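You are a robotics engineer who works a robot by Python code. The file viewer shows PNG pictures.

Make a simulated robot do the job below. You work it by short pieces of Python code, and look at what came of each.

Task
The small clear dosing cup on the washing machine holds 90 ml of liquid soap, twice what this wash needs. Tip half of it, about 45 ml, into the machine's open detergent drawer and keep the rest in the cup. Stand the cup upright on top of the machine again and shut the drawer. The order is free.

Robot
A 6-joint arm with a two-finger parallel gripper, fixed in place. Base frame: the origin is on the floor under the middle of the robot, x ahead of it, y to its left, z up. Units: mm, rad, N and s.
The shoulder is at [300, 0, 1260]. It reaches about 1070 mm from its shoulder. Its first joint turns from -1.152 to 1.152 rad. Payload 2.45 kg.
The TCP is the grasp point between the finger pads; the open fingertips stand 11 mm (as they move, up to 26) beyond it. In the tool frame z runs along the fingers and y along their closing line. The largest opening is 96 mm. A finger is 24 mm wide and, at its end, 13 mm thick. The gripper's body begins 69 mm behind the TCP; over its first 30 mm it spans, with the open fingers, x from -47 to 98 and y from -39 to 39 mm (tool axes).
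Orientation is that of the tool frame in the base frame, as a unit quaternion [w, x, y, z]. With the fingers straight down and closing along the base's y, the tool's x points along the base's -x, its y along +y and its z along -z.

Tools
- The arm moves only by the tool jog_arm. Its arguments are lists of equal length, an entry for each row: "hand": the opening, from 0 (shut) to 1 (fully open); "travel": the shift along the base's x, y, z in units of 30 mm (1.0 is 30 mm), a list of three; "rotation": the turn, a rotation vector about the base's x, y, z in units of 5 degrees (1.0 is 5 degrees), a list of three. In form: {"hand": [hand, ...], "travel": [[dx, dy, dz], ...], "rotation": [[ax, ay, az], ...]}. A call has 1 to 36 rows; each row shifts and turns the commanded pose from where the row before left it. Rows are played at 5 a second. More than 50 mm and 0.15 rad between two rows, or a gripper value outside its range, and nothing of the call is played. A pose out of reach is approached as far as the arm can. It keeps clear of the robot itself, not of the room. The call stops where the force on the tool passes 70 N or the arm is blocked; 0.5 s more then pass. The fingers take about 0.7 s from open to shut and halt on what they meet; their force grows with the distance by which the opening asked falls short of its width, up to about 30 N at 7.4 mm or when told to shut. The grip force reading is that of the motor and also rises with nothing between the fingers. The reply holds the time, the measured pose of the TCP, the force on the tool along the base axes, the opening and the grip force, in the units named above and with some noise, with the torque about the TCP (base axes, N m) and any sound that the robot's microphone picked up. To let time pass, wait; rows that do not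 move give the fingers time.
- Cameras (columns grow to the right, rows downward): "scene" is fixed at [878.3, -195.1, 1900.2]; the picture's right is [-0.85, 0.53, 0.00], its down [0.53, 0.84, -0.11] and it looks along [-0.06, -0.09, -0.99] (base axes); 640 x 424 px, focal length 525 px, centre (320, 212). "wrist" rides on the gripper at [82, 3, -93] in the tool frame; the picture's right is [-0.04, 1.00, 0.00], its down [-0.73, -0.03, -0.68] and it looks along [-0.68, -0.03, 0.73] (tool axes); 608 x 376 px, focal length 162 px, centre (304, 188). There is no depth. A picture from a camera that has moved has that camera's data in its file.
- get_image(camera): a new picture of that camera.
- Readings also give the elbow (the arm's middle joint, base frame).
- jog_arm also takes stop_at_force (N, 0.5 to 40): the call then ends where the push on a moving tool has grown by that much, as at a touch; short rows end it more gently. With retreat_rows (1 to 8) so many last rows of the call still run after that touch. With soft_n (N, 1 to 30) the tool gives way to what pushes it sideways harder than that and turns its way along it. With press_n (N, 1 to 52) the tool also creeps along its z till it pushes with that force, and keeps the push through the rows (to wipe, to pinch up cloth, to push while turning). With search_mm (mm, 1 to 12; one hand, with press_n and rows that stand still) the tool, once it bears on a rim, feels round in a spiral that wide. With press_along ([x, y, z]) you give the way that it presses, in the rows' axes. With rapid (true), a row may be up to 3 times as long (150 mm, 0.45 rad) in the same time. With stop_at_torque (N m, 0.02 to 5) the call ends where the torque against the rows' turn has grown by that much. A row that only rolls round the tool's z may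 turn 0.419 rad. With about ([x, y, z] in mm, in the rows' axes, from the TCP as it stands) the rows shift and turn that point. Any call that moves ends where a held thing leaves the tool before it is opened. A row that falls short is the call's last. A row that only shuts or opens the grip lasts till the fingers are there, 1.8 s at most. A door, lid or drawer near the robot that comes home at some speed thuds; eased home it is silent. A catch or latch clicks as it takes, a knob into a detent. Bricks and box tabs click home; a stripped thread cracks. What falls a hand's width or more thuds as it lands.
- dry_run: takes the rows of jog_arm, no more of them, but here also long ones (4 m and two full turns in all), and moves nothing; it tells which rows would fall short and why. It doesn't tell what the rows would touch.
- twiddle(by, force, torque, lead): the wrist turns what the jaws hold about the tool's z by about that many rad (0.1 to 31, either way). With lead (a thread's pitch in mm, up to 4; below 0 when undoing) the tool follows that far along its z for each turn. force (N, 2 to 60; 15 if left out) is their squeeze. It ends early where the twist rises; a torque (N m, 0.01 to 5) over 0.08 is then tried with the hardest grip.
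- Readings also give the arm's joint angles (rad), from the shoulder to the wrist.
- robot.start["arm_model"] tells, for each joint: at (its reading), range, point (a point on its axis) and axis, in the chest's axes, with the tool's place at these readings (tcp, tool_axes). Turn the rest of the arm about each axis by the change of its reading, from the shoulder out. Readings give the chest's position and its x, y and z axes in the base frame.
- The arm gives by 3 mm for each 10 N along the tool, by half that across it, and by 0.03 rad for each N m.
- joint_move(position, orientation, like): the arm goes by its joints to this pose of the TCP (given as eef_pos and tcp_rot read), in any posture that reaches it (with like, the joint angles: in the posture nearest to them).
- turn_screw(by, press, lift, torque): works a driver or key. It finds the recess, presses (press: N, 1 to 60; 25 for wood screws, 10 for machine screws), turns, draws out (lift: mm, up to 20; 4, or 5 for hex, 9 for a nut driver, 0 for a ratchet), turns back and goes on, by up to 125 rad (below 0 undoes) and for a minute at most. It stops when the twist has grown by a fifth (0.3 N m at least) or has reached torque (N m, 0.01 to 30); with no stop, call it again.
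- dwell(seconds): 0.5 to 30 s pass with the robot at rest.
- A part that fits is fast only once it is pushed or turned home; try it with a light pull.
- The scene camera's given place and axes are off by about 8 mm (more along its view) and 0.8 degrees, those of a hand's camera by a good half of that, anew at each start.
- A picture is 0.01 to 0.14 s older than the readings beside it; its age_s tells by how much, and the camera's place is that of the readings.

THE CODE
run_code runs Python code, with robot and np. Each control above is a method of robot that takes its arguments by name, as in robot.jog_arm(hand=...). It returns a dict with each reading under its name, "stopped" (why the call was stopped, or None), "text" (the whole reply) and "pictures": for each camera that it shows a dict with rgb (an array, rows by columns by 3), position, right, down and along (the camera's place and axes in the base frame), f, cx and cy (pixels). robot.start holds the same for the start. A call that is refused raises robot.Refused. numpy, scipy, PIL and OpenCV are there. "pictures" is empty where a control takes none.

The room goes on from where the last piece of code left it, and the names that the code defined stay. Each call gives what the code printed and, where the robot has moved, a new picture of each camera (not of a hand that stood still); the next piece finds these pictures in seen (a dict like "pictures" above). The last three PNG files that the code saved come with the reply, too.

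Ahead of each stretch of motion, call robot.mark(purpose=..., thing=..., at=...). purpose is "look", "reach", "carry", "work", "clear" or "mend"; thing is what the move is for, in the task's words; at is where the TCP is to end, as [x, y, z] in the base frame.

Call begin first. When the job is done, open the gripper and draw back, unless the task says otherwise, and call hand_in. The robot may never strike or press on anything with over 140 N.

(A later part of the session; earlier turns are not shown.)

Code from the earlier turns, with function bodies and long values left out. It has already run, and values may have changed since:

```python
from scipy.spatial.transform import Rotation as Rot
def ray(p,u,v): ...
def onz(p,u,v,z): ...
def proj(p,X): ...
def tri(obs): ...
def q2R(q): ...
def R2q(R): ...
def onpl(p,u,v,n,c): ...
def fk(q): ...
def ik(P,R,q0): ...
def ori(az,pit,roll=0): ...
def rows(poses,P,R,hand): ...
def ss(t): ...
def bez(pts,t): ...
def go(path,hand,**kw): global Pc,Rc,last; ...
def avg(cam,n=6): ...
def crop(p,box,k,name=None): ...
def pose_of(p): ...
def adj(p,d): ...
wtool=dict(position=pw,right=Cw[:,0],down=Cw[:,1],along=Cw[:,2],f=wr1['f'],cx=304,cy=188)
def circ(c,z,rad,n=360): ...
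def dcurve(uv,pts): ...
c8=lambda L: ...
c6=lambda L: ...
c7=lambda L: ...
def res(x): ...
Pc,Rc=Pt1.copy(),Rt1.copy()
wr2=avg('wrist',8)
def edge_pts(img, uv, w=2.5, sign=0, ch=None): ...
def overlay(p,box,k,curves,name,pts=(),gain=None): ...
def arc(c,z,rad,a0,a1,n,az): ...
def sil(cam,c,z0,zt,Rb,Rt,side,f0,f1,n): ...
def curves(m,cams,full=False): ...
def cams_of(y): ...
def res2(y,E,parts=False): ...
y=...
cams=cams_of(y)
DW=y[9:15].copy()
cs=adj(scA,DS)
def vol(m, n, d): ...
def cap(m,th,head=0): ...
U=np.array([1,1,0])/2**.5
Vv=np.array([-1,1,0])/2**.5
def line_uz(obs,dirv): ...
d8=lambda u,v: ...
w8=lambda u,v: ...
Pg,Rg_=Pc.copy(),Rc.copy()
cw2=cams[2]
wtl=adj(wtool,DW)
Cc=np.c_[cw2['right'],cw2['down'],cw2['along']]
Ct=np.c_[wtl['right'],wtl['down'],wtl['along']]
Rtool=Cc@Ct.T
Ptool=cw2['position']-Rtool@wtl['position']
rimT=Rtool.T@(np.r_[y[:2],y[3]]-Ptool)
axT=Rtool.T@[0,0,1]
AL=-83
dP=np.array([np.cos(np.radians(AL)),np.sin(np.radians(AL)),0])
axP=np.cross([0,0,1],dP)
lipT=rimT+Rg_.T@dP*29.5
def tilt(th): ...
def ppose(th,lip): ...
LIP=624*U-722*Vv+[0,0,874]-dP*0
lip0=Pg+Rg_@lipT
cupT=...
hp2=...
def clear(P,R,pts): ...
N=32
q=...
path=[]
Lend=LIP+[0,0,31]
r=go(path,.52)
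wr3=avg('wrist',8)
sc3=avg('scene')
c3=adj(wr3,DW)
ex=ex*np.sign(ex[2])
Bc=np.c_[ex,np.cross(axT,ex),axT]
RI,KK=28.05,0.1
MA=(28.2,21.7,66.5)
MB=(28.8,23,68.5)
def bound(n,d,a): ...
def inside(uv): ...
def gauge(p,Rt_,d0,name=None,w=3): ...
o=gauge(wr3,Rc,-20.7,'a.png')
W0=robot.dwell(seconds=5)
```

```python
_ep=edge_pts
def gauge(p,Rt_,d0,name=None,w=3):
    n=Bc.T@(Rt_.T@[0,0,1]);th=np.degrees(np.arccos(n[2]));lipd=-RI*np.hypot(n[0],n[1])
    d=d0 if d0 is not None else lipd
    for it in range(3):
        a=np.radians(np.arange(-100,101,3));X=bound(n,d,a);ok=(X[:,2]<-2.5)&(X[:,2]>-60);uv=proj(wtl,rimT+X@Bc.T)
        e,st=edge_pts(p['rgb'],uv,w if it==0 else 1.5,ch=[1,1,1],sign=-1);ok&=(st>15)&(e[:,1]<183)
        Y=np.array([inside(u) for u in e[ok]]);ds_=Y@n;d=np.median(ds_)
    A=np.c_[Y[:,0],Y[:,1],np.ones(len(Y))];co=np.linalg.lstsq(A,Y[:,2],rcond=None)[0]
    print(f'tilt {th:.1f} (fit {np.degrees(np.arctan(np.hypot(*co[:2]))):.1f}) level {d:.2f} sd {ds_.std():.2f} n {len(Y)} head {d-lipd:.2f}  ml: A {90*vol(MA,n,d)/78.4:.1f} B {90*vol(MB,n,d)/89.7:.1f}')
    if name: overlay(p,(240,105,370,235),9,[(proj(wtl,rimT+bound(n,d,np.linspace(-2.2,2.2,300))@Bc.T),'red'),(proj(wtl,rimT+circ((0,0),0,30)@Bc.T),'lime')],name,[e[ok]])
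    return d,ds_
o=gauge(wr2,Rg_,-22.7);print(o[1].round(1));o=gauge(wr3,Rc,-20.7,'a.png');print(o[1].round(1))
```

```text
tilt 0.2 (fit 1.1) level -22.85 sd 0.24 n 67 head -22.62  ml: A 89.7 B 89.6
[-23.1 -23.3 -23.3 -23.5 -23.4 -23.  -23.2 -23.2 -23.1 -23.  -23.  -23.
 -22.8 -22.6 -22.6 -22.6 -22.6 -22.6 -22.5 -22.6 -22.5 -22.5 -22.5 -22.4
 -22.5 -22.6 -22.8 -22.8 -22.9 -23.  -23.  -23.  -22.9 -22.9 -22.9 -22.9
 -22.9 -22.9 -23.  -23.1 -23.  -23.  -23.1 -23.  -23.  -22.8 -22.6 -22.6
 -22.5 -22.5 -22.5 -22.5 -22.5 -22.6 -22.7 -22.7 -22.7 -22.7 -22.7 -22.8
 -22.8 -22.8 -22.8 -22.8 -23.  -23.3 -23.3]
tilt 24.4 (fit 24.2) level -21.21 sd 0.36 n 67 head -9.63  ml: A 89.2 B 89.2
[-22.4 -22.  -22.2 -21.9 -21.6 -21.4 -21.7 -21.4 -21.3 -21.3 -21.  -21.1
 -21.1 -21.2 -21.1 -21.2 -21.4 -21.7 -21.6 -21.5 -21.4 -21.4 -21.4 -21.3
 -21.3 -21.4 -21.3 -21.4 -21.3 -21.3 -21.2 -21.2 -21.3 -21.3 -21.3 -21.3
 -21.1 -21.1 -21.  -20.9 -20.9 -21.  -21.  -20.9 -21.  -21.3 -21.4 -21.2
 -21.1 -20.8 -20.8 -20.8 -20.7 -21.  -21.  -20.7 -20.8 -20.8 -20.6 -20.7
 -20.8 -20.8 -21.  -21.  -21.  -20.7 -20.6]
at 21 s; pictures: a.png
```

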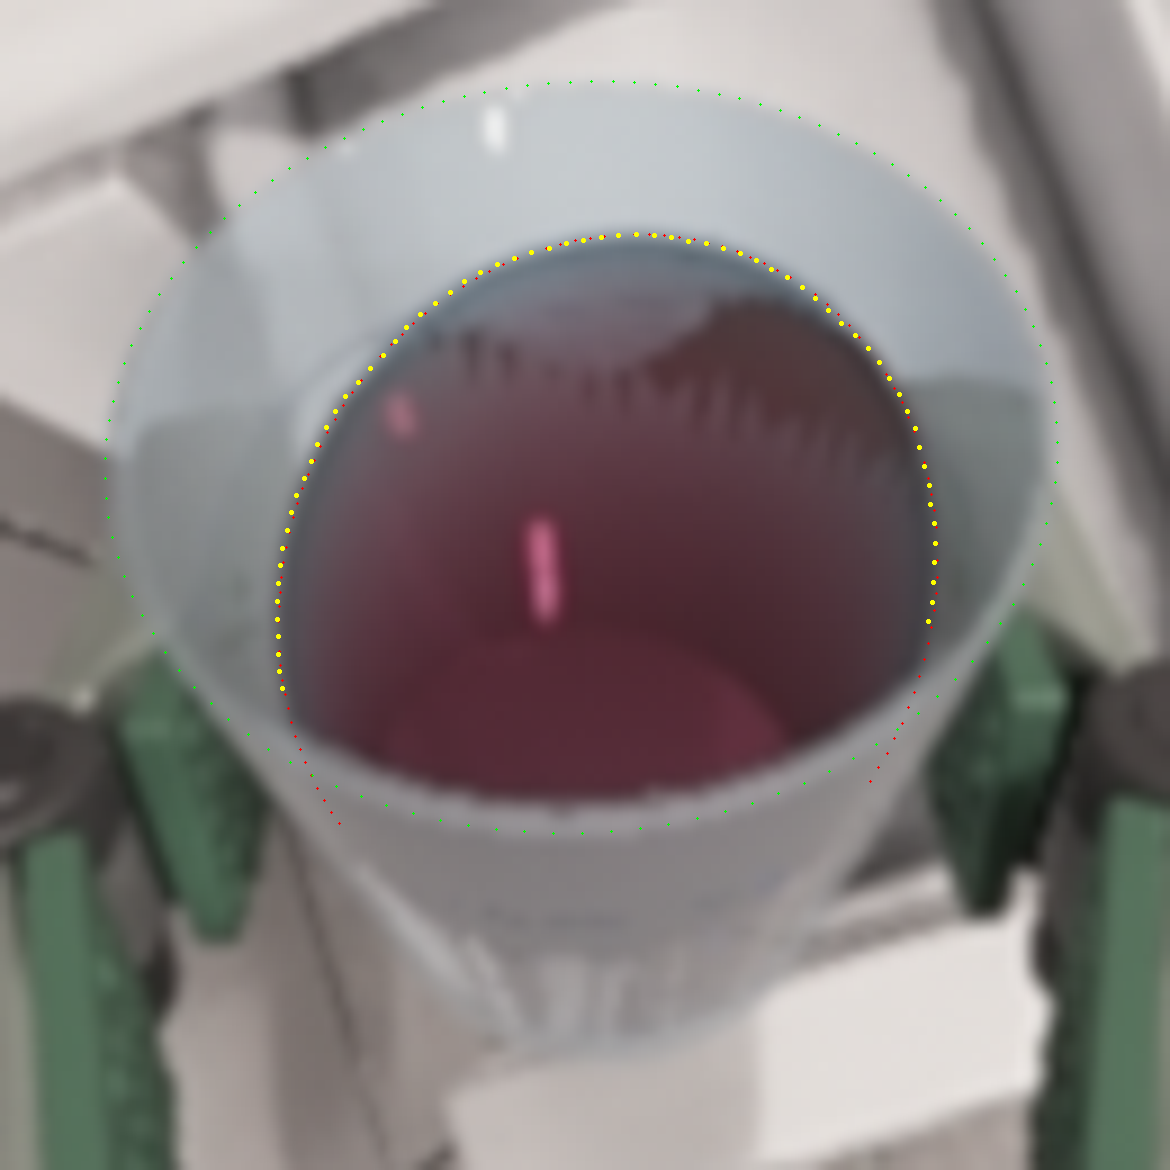

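```python
LIP=np.array([LIP[0],LIP[1],876.])
ths=[25,27.5,31,34.5,37.5,40,42,43.7,45.2,46.6,48,49.3,50.5,51.6,52.6,53.5,54.3,55,55.5,55.8,56]
path=[ppose(th,Lend+(LIP-Lend)*ss((th-24)/22)) for th in ths]
print([min(clear(p,R,cupT)['drw'],clear(p,R,hp2)['drw']) for p,R in path])
robot.mark(purpose='work',thing='liquid soap into the detergent drawer',at=path[-1][0].tolist())
r=go(path,.52)
p=r['pictures'].get('wrist') if r['pictures'] else None
for i in range(3):
    p=robot.get_image(camera='wrist');print(p.get('taken'),p['text']);p=p['pictures']['wrist'];p['rgb']=p['rgb'].astype(float)
    gauge(p,Rc,-22,'a.png',w=4)
crop(p,(154,20,454,280),5,'b.png')
```

```text
[np.float64(21.0), np.float64(21.0), np.float64(18.0), np.float64(14.0), np.float64(11.0), np.float64(8.0), np.float64(7.0), np.float64(7.0), np.float64(8.0), np.float64(9.0), np.float64(10.0), np.float64(12.0), np.float64(13.0), np.float64(14.0), np.float64(15.0), np.float64(16.0), np.float64(17.0), np.float64(17.0), np.float64(18.0), np.float64(18.0), np.float64(18.0)]
time_s: 25.8
eef_pos: [946.0, -29.7, 884.0]
tcp_rot: [-0.054, 0.787, -0.578, 0.209]
wrist_force: [0.4, -0.3, -0.4]
moment: [-0.01, -0.04, 0.02]
width: 54.4
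grip_force: 13.7
joint angles: [-0.01, 0.431, 0.0, 1.808, -0.164, -1.827, -1.941]
elbow: [524.2, 2.1, 872.5]
joints allow a turn about the tool's z of: [4.887, -1.047]
chest position: [301.4, -0.5, 1260.3]
chest axes: [[1.0, 0.0, -0.001], [0.0, 1.0, 0.0], [0.001, 0.0, 1.0]]
err [ 0.32 -2.17 -1.43] [-0.44 -0.07 -0.38]
 taken
tilt 56.4 (fit 55.3) level -16.95 sd 0.35 n 29 head 6.41  ml: A 76.5 B 76.5
 taken
tilt 56.4 (fit 54.8) level -17.39 sd 0.50 n 31 head 5.97  ml: A 74.9 B 75.0
 taken
tilt 56.4 (fit 54.8) level -17.88 sd 0.58 n 32 head 5.48  ml: A 73.0 B 73.3
at 27 s; pictures: scene, wrist, a.png, b.png
```

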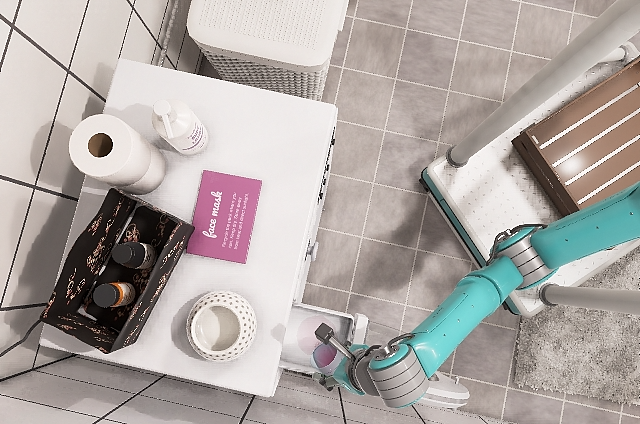

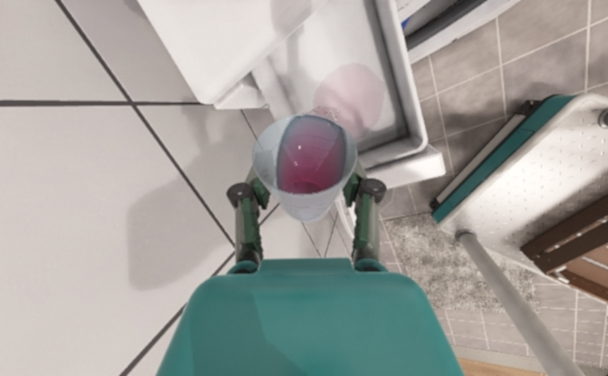

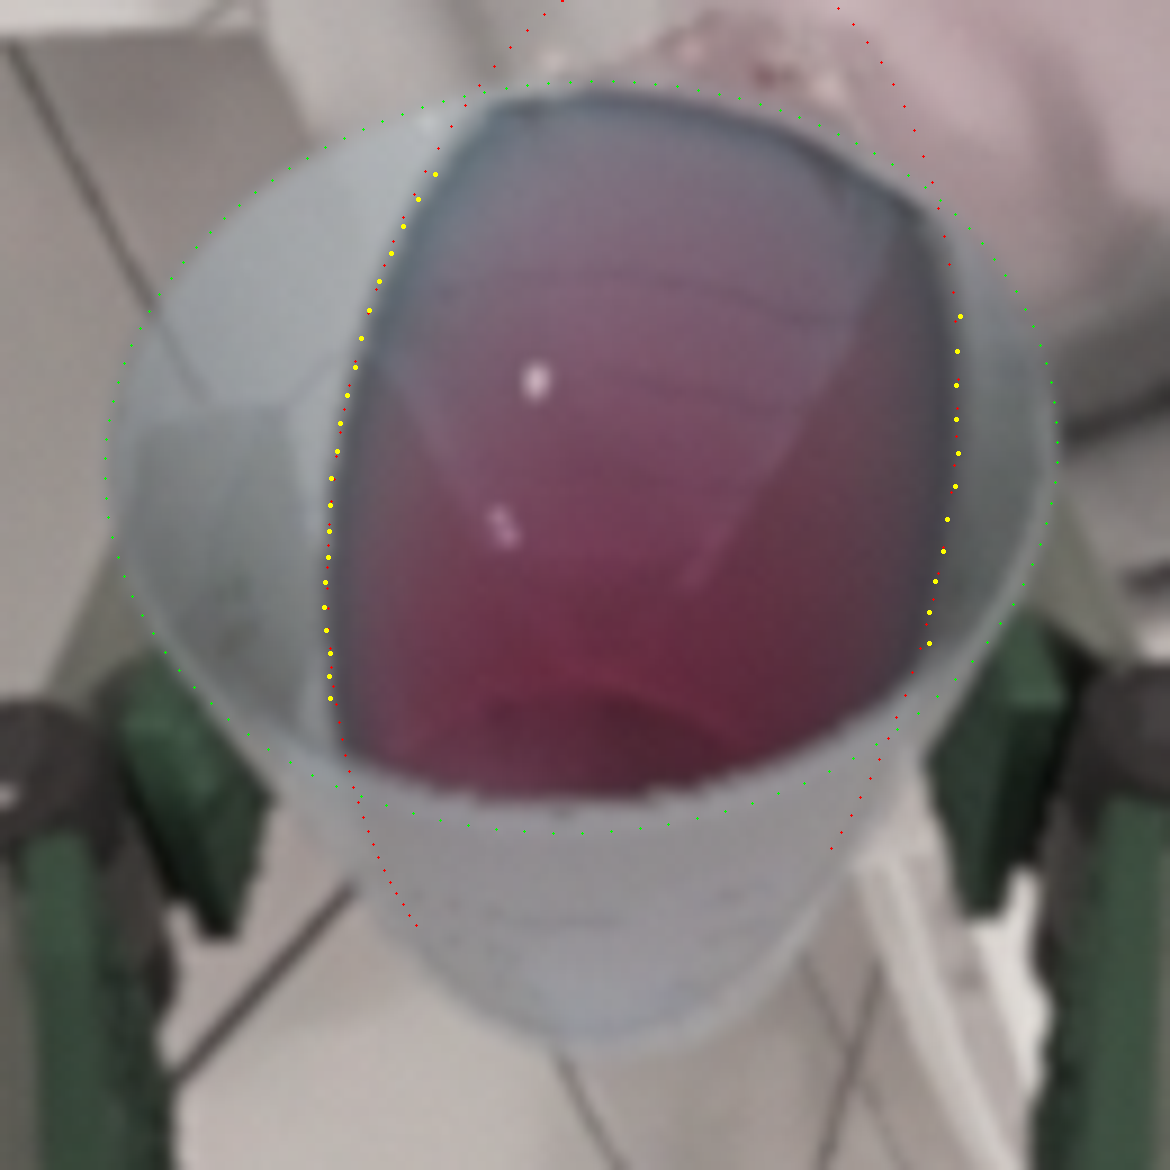

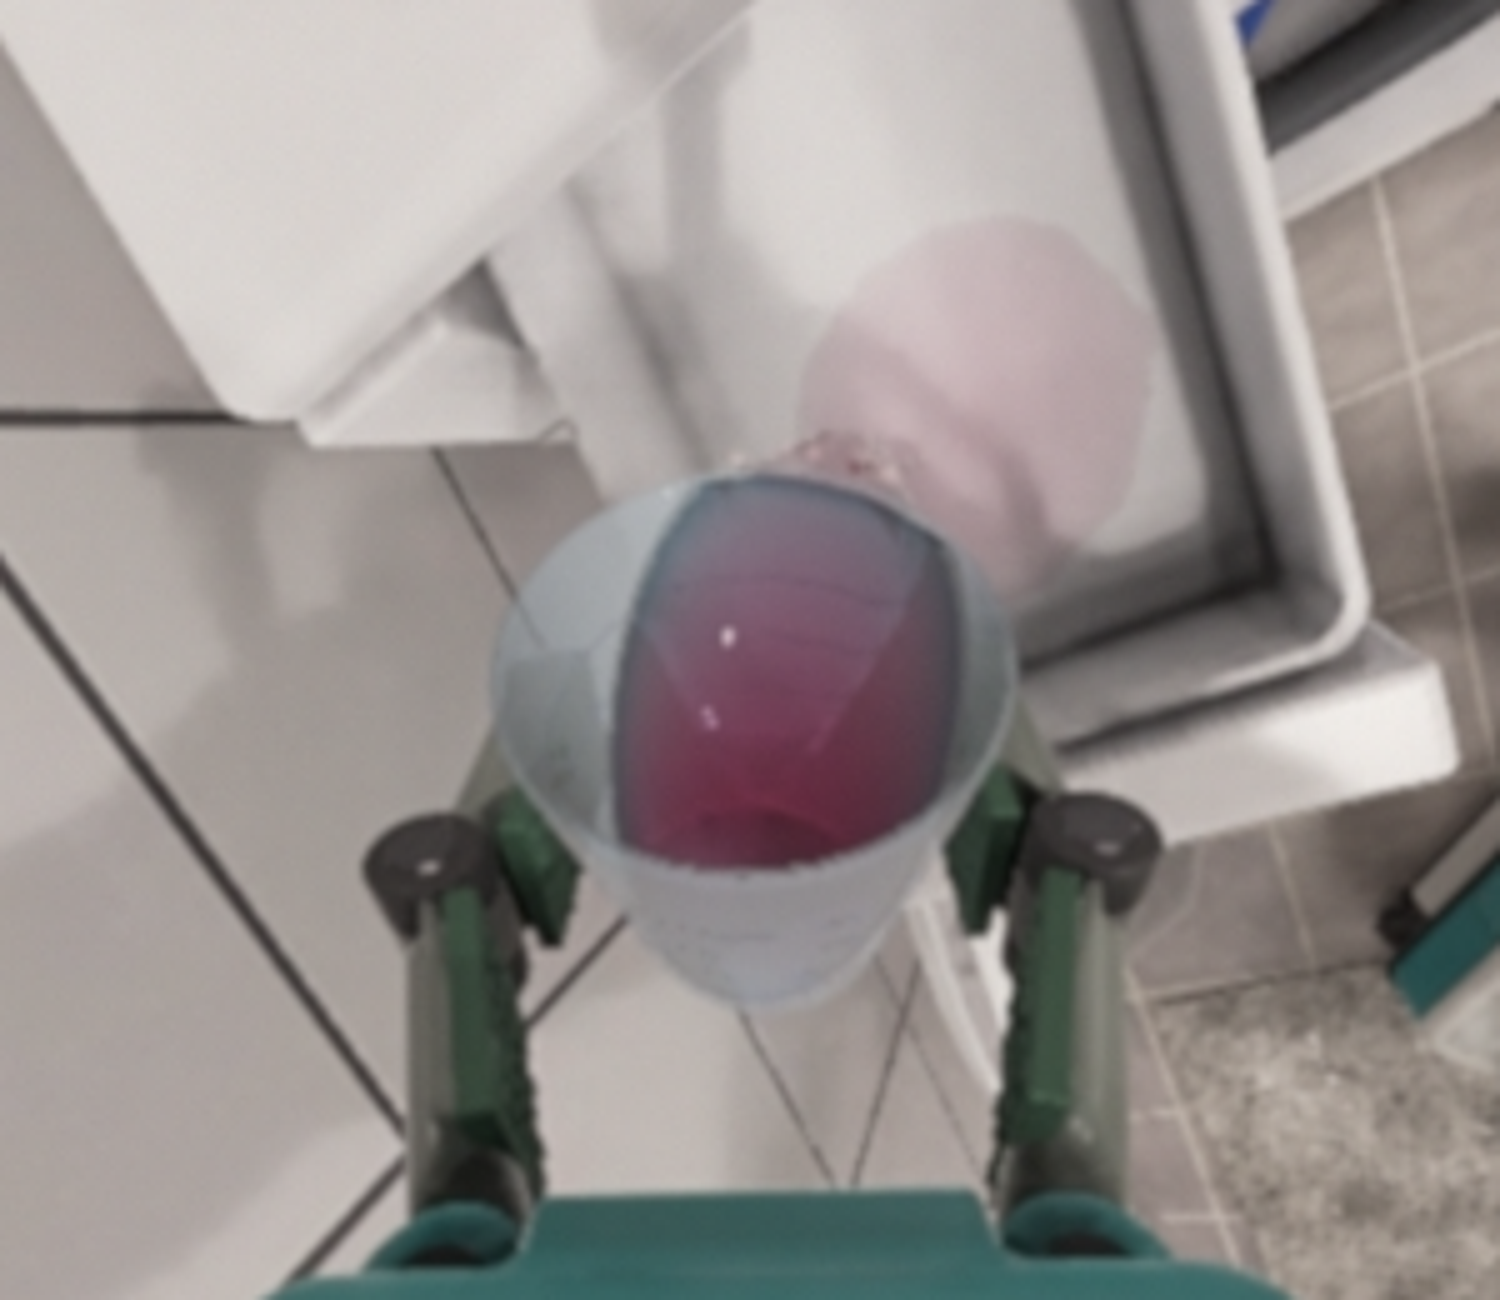

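```python
log=[]
def look(d0,name=None,w=3):
    p=robot.get_image(camera='wrist')['pictures']['wrist'];p['rgb']=p['rgb'].astype(float);return p,gauge(p,Rc,d0,name,w)[0]
d=-19
for i in range(3):
    W=robot.dwell(seconds=1);print(W['time_s'],W['mean force']);p,d=look(d,'a.png');log.append((W['time_s'],d))
```

```text
29.9 [-0.1, 0.16, -0.99]
tilt 56.4 (fit 54.6) level -18.69 sd 0.58 n 33 head 4.67  ml: A 69.9 B 70.4
31.4 [0.38, -0.06, -0.74]
tilt 56.4 (fit 54.4) level -18.77 sd 0.59 n 33 head 4.59  ml: A 69.6 B 70.1
33.0 [-0.33, -0.1, -0.81]
tilt 56.4 (fit 54.6) level -18.91 sd 0.56 n 34 head 4.45  ml: A 69.1 B 69.6
at 33 s; pictures: scene, wrist, a.png
```

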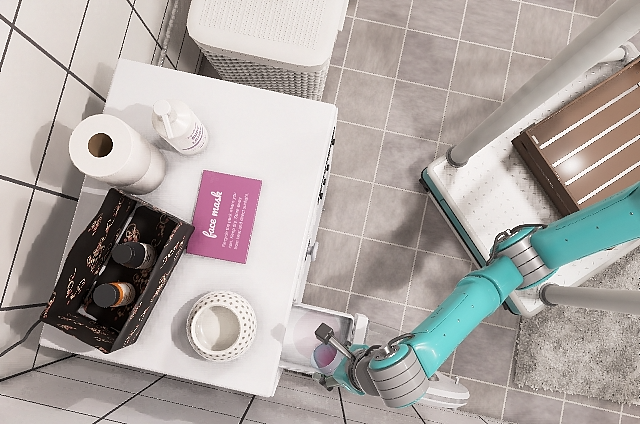

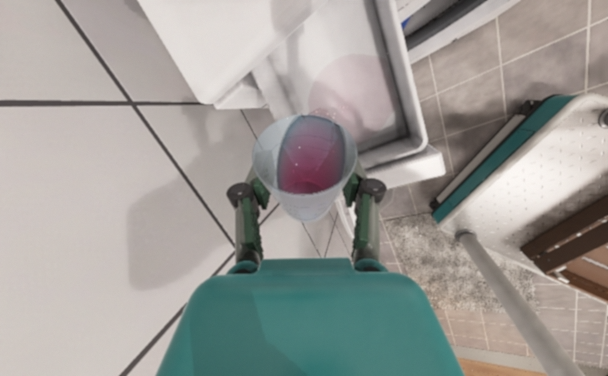

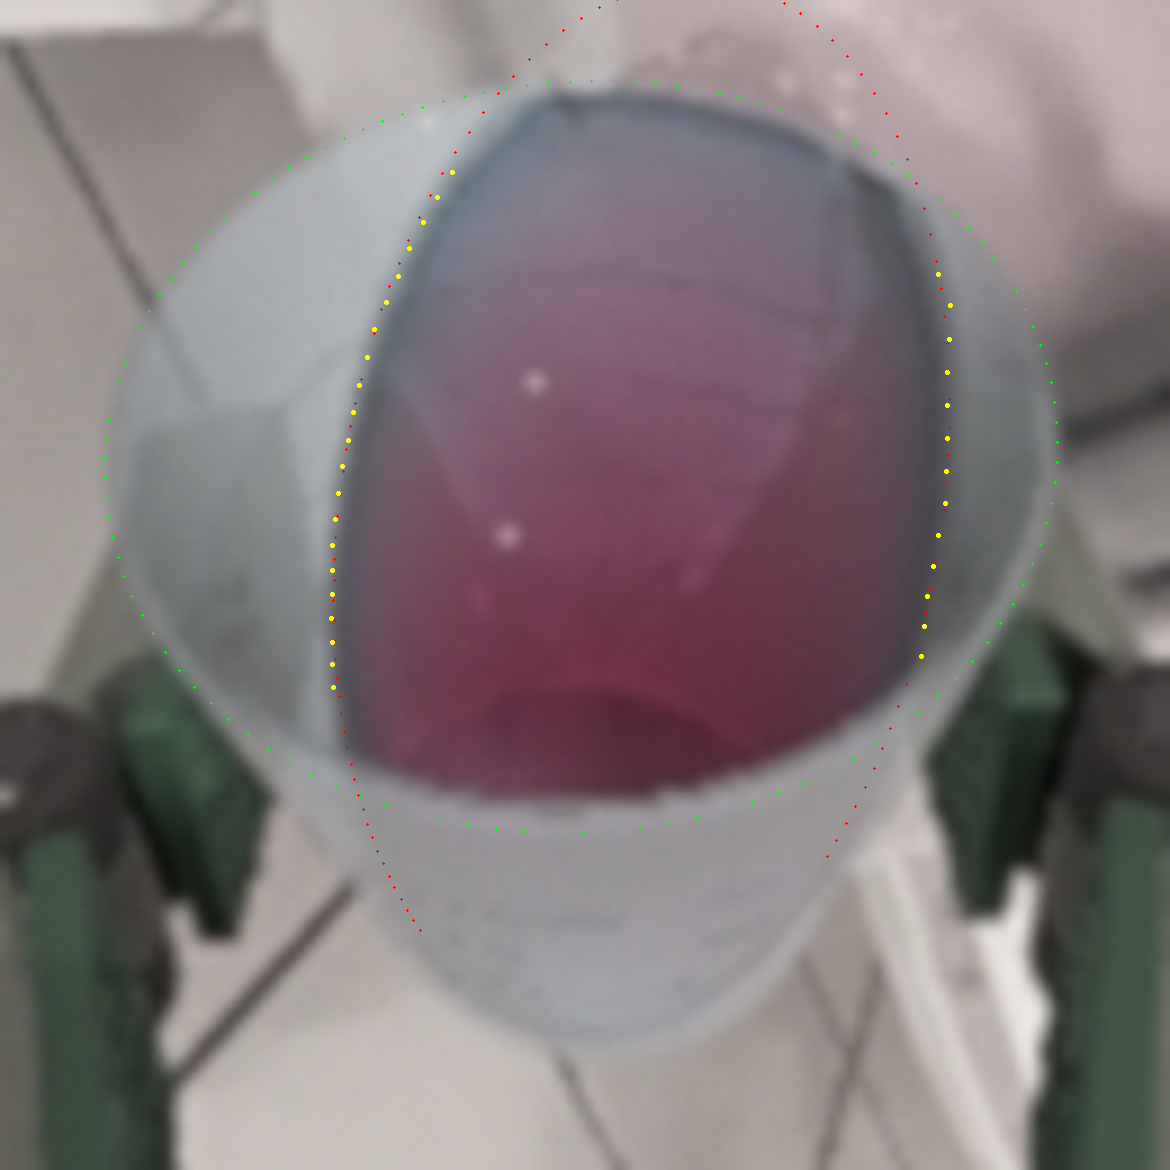

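```python
def ml(d,R=None):
    n=Bc.T@((Rc if R is None else R).T@[0,0,1]);return (90*vol(MA,n,d)/78.4+90*vol(MB,n,d)/89.7)/2
for th in(62,63.5,65,66):
    R=tilt(th);n=Bc.T@(R.T@[0,0,1]);print(th,[round(ml(-RI*np.hypot(*n[:2])+h,R),1) for h in(3,4,4.5,5)])
TH=56
def tip(th1,n):
    global TH
    path=[ppose(TH+(th1-TH)*ss(i/n),LIP) for i in range(1,n+1)];TH=th1
    return go(path,.52)
robot.mark(purpose='work',thing='liquid soap into the detergent drawer',at=ppose(63.5,LIP)[0].tolist())
r=tip(63.5,12);d=-19.5
for i in range(7):
    p,d=look(d)
    if ml(d)<46.3:
        r=tip(45,8);print('back');break
p,d=look(d,'a.png')
```

```text
62 [np.float64(47.9), np.float64(51.5), np.float64(53.4), np.float64(55.2)]
63.5 [np.float64(44.0), np.float64(47.6), np.float64(49.4), np.float64(51.3)]
65 [np.float64(40.3), np.float64(43.8), np.float64(45.6), np.float64(47.4)]
66 [np.float64(37.9), np.float64(41.3), np.float64(43.1), np.float64(44.9)]
time_s: 35.8
eef_pos: [946.6, -29.9, 891.5]
tcp_rot: [-0.102, 0.784, -0.59, 0.161]
wrist_force: [0.0, 0.4, -0.6]
moment: [0.02, -0.01, 0.01]
width: 54.4
grip_force: 13.1
joint angles: [0.042, 0.452, 0.0, 1.805, -0.016, -1.873, -1.899]
elbow: [533.5, -10.9, 877.1]
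joints allow a turn about the tool's z of: [4.887, -1.047]
chest position: [301.4, -0.6, 1260.3]
chest axes: [[1.0, 0.0, -0.001], [0.0, 1.0, 0.0], [0.001, 0.0, 1.0]]
err [ 0.73 -0.79  0.64] [-0.07  0.21 -0.2 ]
tilt 63.9 (fit 62.7) level -18.86 sd 0.45 n 28 head 6.32  ml: A 55.8 B 56.6
tilt 63.9 (fit 62.7) level -18.92 sd 0.48 n 28 head 6.27  ml: A 55.6 B 56.4
tilt 63.9 (fit 62.6) level -19.05 sd 0.50 n 28 head 6.13  ml: A 55.0 B 55.9
tilt 63.9 (fit 61.7) level -19.16 sd 0.90 n 29 head 6.03  ml: A 54.7 B 55.5
tilt 63.9 (fit 61.7) level -19.15 sd 0.91 n 29 head 6.04  ml: A 54.7 B 55.5
tilt 63.9 (fit 62.4) level -19.30 sd 0.73 n 29 head 5.89  ml: A 54.1 B 55.0
tilt 63.9 (fit 61.8) level -19.39 sd 0.95 n 29 head 5.80  ml: A 53.8 B 54.7
tilt 63.9 (fit 62.6) level -19.46 sd 0.66 n 30 head 5.73  ml: A 53.5 B 54.4
at 36 s; pictures: scene, wrist, a.png
```

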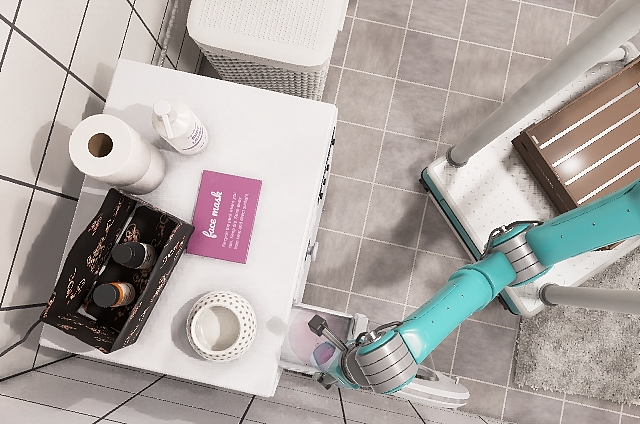

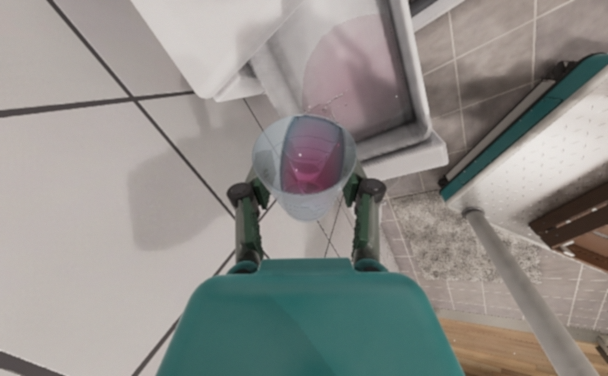

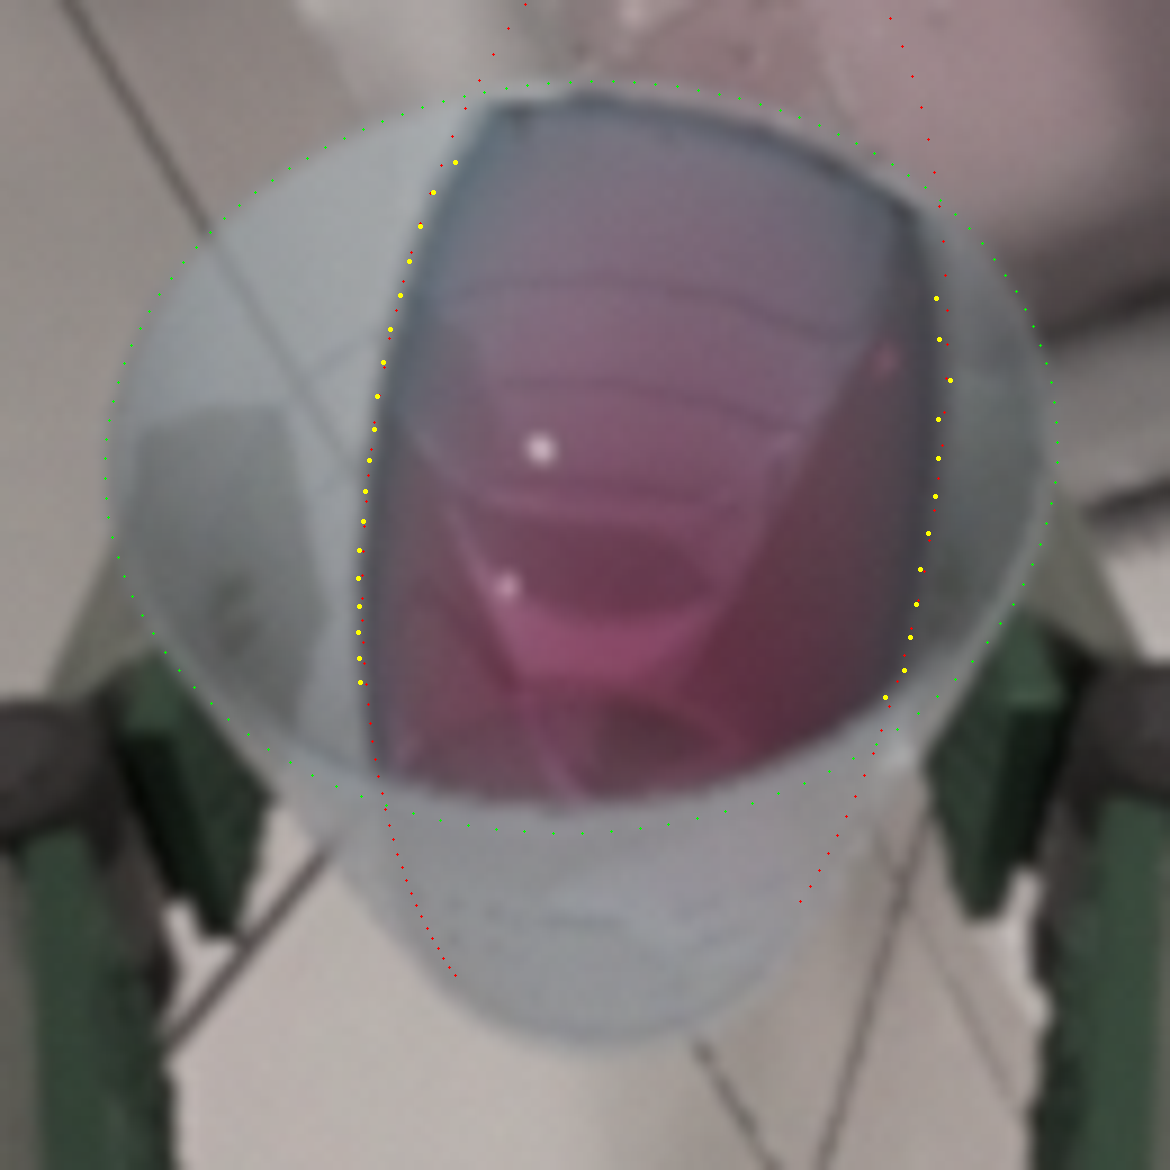

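```python
p,d=look(d)
print(ml(d))
if ml(d)>47:
    robot.mark(purpose='work',thing='liquid soap into the detergent drawer',at=ppose(65.3,LIP)[0].tolist())
    r=tip(65.3,4);d-=.3
    for i in range(14):
        p,d=look(d)
        if ml(d)<45.8: break
        W=robot.dwell(seconds=.5);print(W['time_s'])
    gauge(p,Rc,d,'a.png')
if ml(d)<47:
    n_=14;path=[]
    for i in range(1,n_+1):
        th=TH+(24-TH)*ss(i/n_);path.append(ppose(th,Lend+(LIP-Lend)*ss((th-24)/26)))
    TH=24
    robot.mark(purpose='work',thing='dosing cup',at=path[-1][0].tolist())
    r=go(path,.52)
    wr4=avg('wrist',5);crop(wr4,(154,20,454,280),5,'c.png')
    gauge(wr4,Rc,-37,'b.png',w=5)
```

```text
tilt 63.9 (fit 62.2) level -20.29 sd 0.57 n 29 head 4.89  ml: A 50.3 B 51.4
50.87063664075751
time_s: 39.5
eef_pos: [947.0, -31.4, 891.3]
tcp_rot: [-0.111, 0.783, -0.593, 0.152]
wrist_force: [1.2, 0.0, 0.1]
moment: [0.0, -0.01, -0.01]
width: 54.4
grip_force: 13.2
joint angles: [0.051, 0.456, 0.0, 1.801, 0.012, -1.878, -1.89]
elbow: [532.5, -11.3, 878.8]
joints allow a turn about the tool's z of: [4.887, -1.047]
chest position: [301.4, -0.6, 1260.3]
chest axes: [[1.0, 0.0, -0.001], [0.0, 1.0, 0.0], [0.001, 0.0, 1.0]]
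err [ 1.07 -1.81 -0.82] [-0.37  0.21 -0.26]
tilt 65.7 (fit 63.7) level -19.87 sd 0.69 n 27 head 5.69  ml: A 48.6 B 49.7
40.1
tilt 65.7 (fit 63.9) level -20.11 sd 0.62 n 25 head 5.45  ml: A 47.7 B 48.8
40.7
tilt 65.7 (fit 63.9) level -20.47 sd 0.56 n 27 head 5.09  ml: A 46.4 B 47.6
41.3
tilt 65.7 (fit 63.9) level -20.56 sd 0.56 n 28 head 5.01  ml: A 46.1 B 47.3
41.9
tilt 65.7 (fit 64.0) level -20.56 sd 0.58 n 26 head 5.00  ml: A 46.0 B 47.3
42.5
tilt 65.7 (fit 64.1) level -20.73 sd 0.56 n 27 head 4.83  ml: A 45.4 B 46.7
43.1
tilt 65.7 (fit 64.0) level -20.84 sd 0.57 n 27 head 4.72  ml: A 45.0 B 46.3
tilt 65.7 (fit 64.0) level -20.84 sd 0.57 n 27 head 4.73  ml: A 45.0 B 46.3
time_s: 46.4
eef_pos: [944.6, -30.3, 889.8]
tcp_rot: [0.143, 0.766, -0.496, 0.382]
wrist_force: [-1.0, 0.0, -0.2]
moment: [-0.04, -0.05, 0.01]
width: 54.4
grip_force: 13.5
joint angles: [-0.185, 0.372, 0.0, 1.765, -0.738, -1.651, -2.059]
elbow: [498.3, 36.2, 859.0]
joints allow a turn about the tool's z of: [5.061, -0.873]
chest position: [301.4, -0.5, 1260.3]
chest axes: [[1.0, 0.0, -0.0009], [0.0, 1.0, -0.0001], [0.0009, 0.0001, 1.0]]
err [-1.25 -1.37 -0.83] [-0.13  0.06 -0.17]
tilt 24.4 (fit 23.5) level -39.09 sd 0.28 n 57 head -27.51  ml: A 45.0 B 47.2
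at 46 s; pictures: scene, wrist, a.png, c.png, b.png
```

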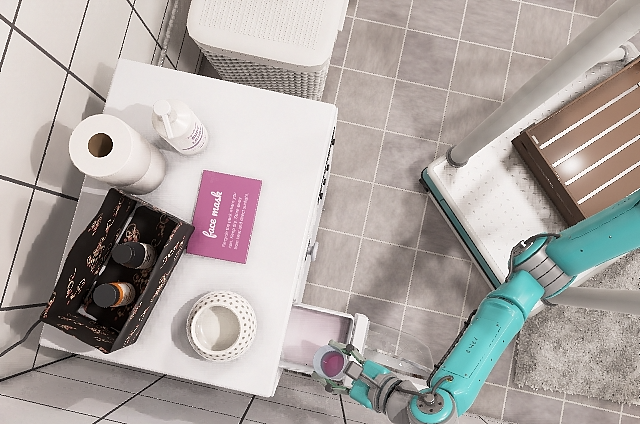

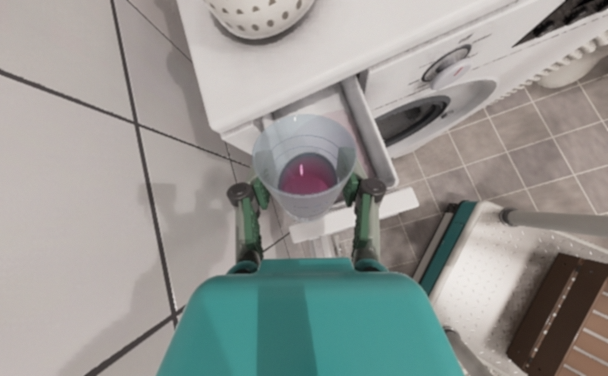

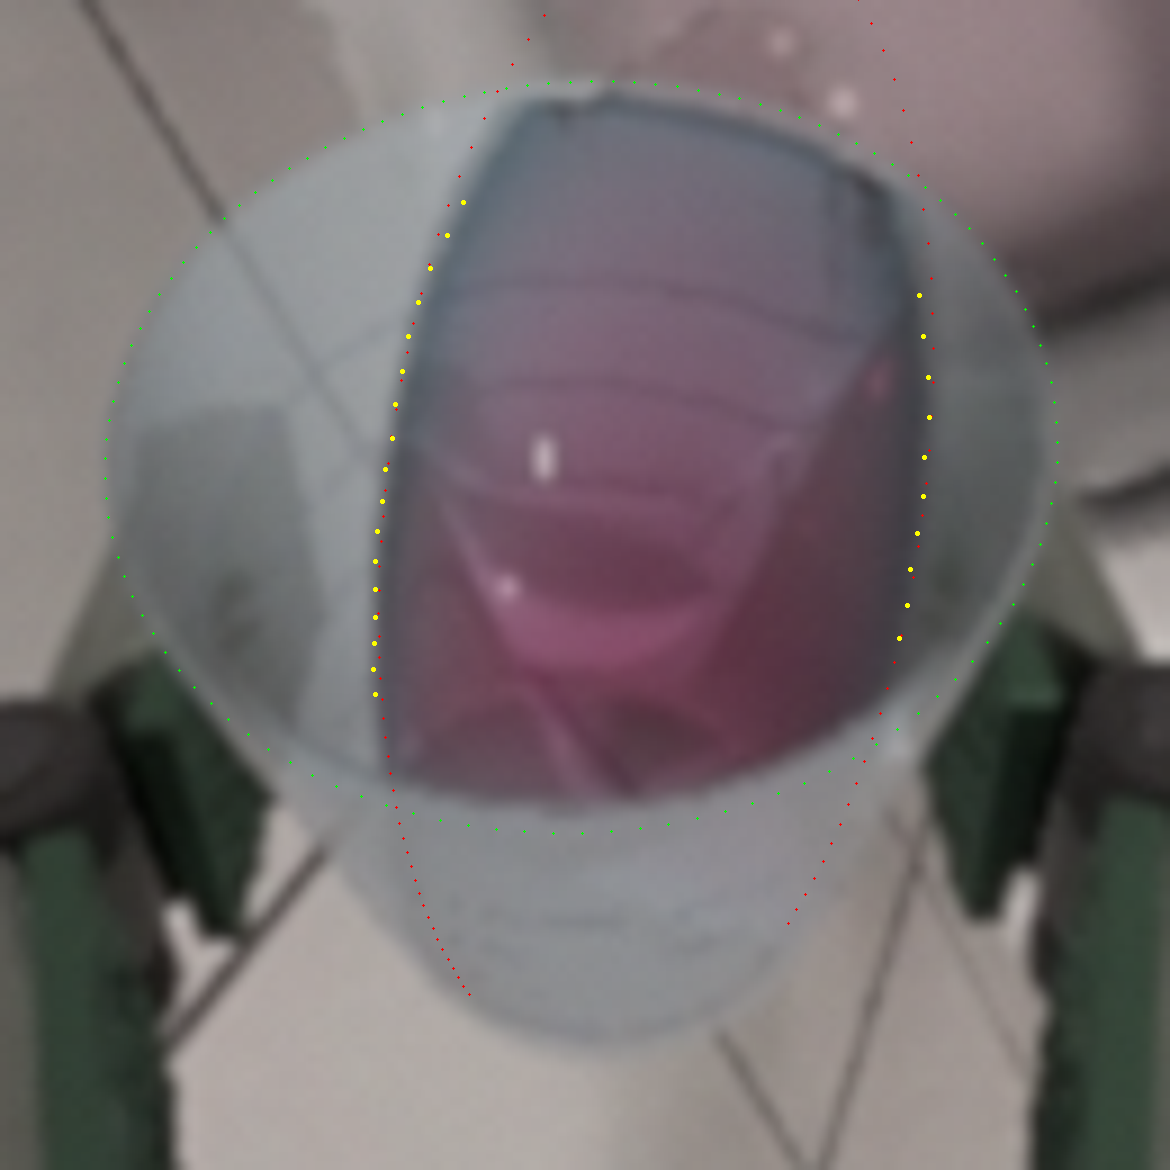

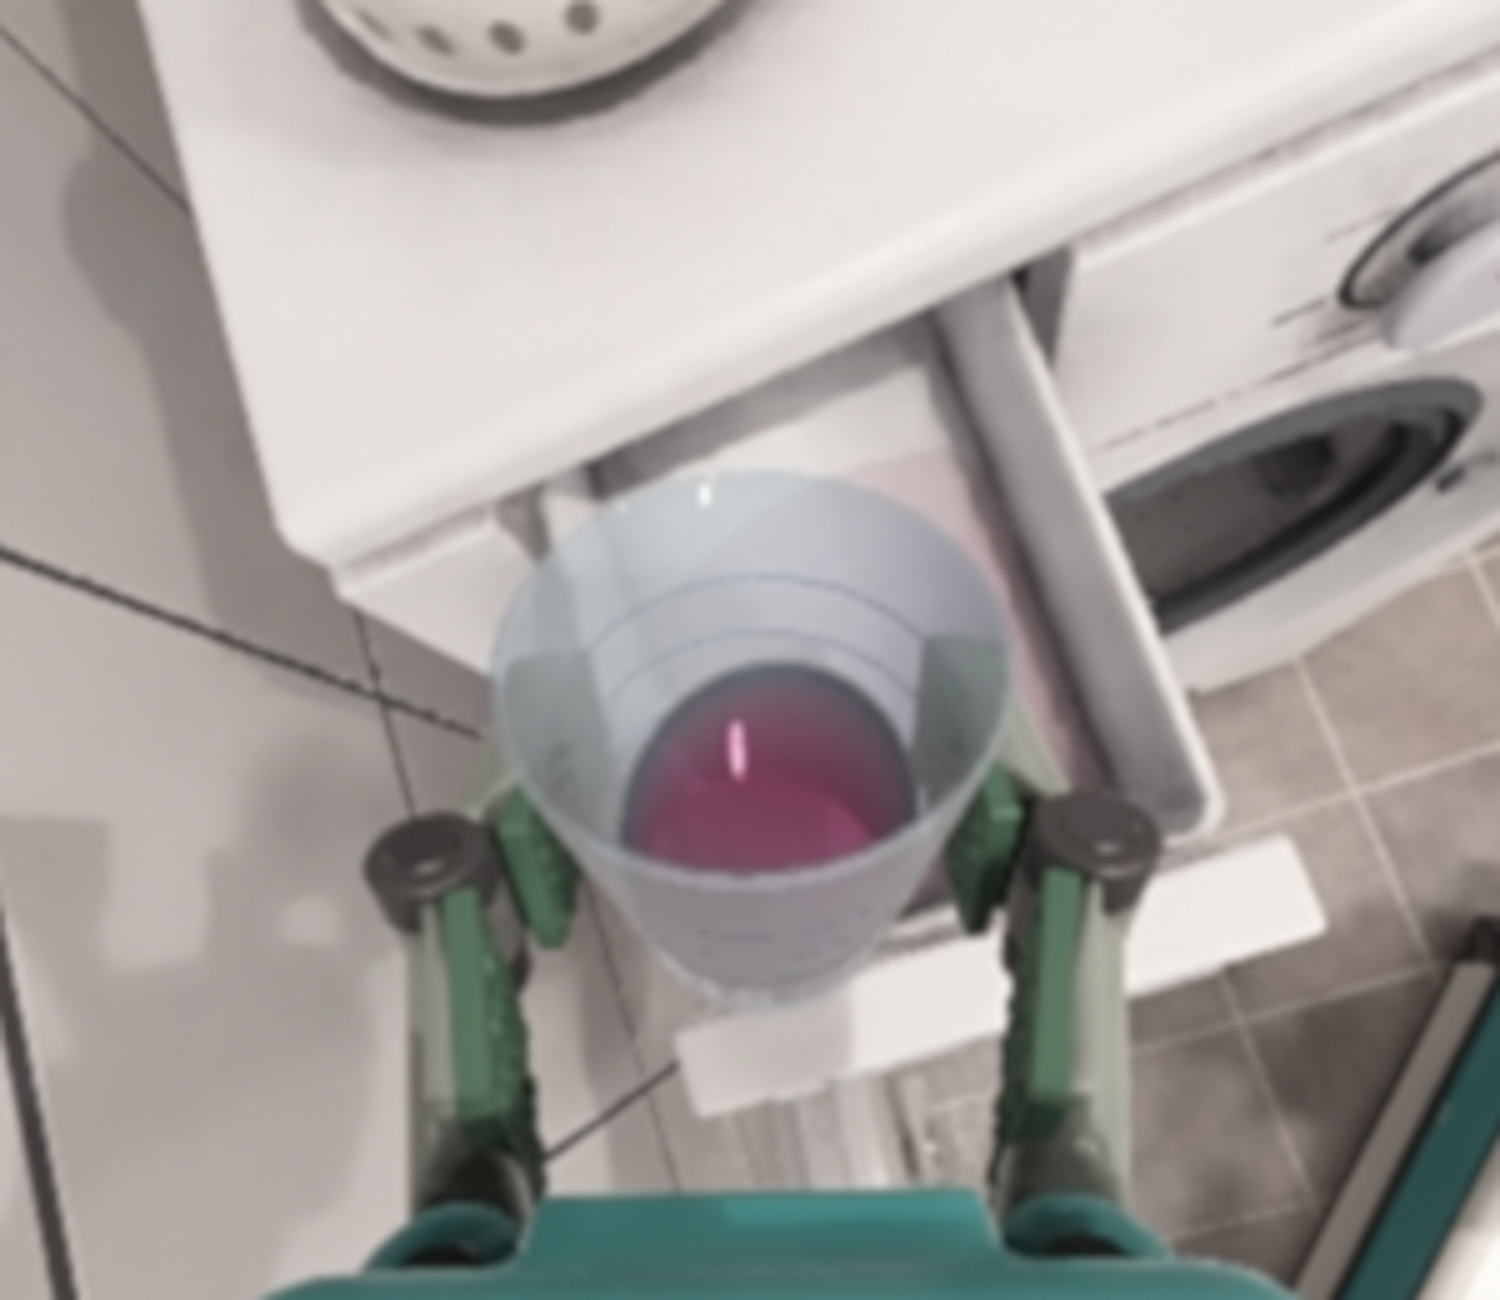

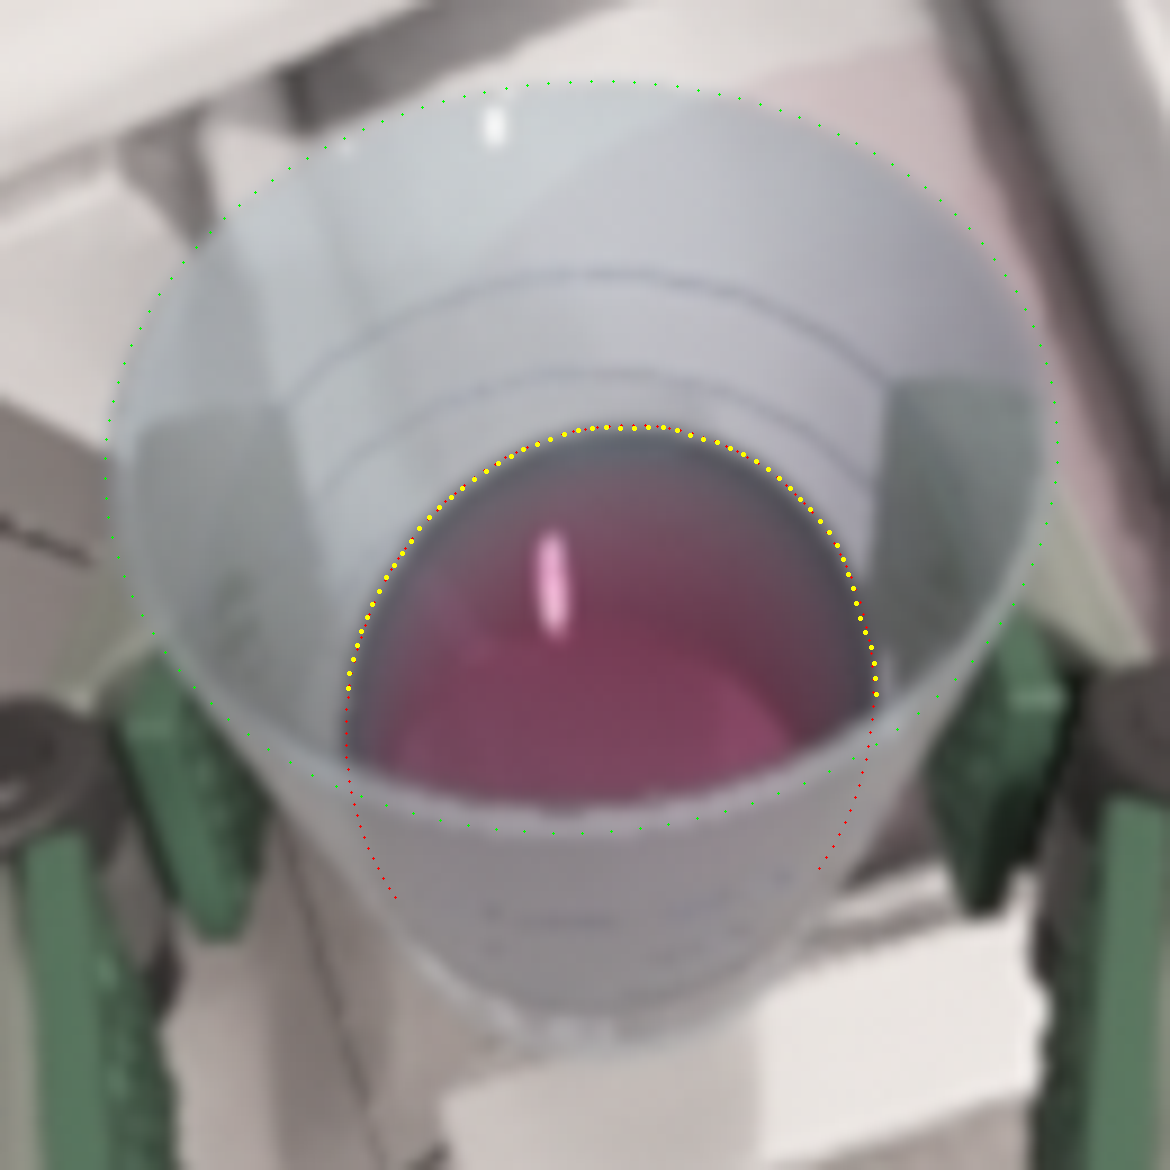

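```python
RI_=RI;RI=30.0
for uv in((600,272),(600,370)):
    X=inside(np.array(uv)/9+[240,105]);print('ring z',X[2],[round(90*vol(M,[0,0,1],X[2])/V,1) for M,V in((MA,78.4),(MB,89.7))])
RI=RI_
W1=robot.dwell(seconds=5);print(W0['mean force'],W1['mean force'])
wr4=avg('wrist',5);o=gauge(wr4,Rc,-39)
```

```text
ring z -16.904005508134517 [np.float64(104.4), np.float64(103.4)]
ring z -27.50729654337978 [np.float64(78.5), np.float64(79.2)]
[0.03, -0.08, -0.99] [0.02, -0.01, -0.48]
tilt 24.4 (fit 23.5) level -39.11 sd 0.29 n 57 head -27.53  ml: A 44.9 B 47.2
at 51 s; pictures: scene, wrist
```

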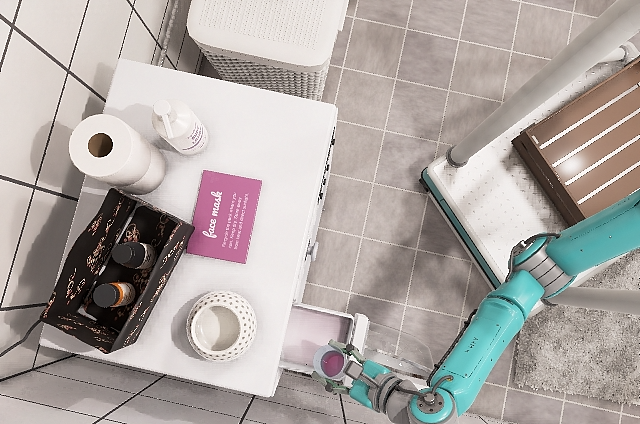

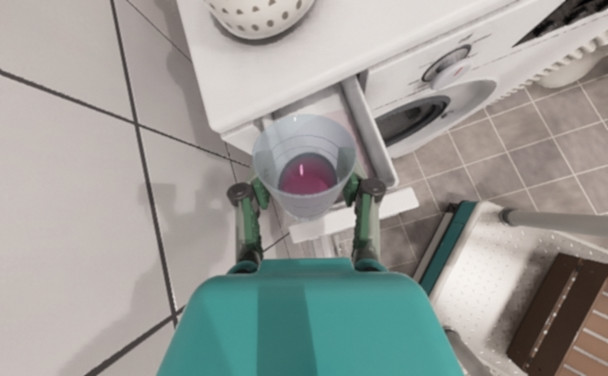

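```python
N=30;path=[];l5=lip0+[0,0,5]
for i in range(1,N+1):
    t=ss(i/N);th=24*(1-ss(i/N/.45))
    path.append(ppose(th,bez([Lend,Lend+[-5,-10,20],Lend+[-60,-130,55],l5+[0,0,85],l5],t)))
print([min(*clear(p,R,cupT).values()) for p,R in path[::2]])
robot.mark(purpose='carry',thing='dosing cup',at=Pg.tolist())
r=go(path,.52)
path=[(Pc+[0,0,-1.5*i],Rc) for i in range(1,6)]
r=go(path,.52,stop_at_force=3)
wr5=avg('wrist',5);gauge(wr5,Rg_,-43,'a.png')
```

```text
[np.float64(20.0), np.float64(21.0), np.float64(23.0), np.float64(27.0), np.float64(34.0), np.float64(31.0), np.float64(28.0), np.float64(38.0), np.float64(46.0), np.float64(48.0), np.float64(45.0), np.float64(36.0), np.float64(24.0), np.float64(12.0), np.float64(4.0)]
time_s: 57.6
eef_pos: [830.7, -494.8, 893.0]
tcp_rot: [0.287, 0.71, -0.409, 0.497]
wrist_force: [0.3, -0.2, -1.1]
moment: [-0.01, -0.02, -0.01]
width: 54.4
grip_force: 12.4
joint angles: [0.635, 0.257, 0.0, 1.747, -0.508, -0.876, -2.651]
elbow: [424.3, -92.9, 840.6]
joints allow a turn about the tool's z of: [5.585, -0.349]
chest position: [301.3, -0.9, 1260.3]
chest axes: [[1.0, 0.0, -0.0009], [0.0, 1.0, 0.0002], [0.0009, -0.0002, 1.0]]
err [-0.2 -2.3  0.5] [-0.39 -0.04 -0.16]
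time_s: 59.1
eef_pos: [831.6, -492.4, 887.1]
tcp_rot: [0.286, 0.71, -0.409, 0.497]
wrist_force: [-0.5, 0.6, 0.0]
moment: [-0.02, -0.01, 0.01]
width: 54.4
grip_force: 13.4
joint angles: [0.634, 0.253, 0.0, 1.738, -0.515, -0.867, -2.642]
elbow: [423.4, -88.0, 839.3]
joints allow a turn about the tool's z of: [5.585, -0.349]
chest position: [301.3, -0.8, 1260.4]
chest axes: [[1.0, 0.0, -0.0009], [0.0, 1.0, 0.0002], [0.0009, -0.0002, 1.0]]
stopped in row 5: the force on the tool changed by as much as was asked; the commanded pose now lies on the row's line, as far along as the tool got
err [0.7 0.1 2.1] [-0.31 -0.09 -0.1 ]
tilt 0.2 (fit 0.3) level -43.71 sd 0.07 n 56 head -43.48  ml: A 42.8 B 45.2
at 59 s; pictures: scene, wrist, a.png
```

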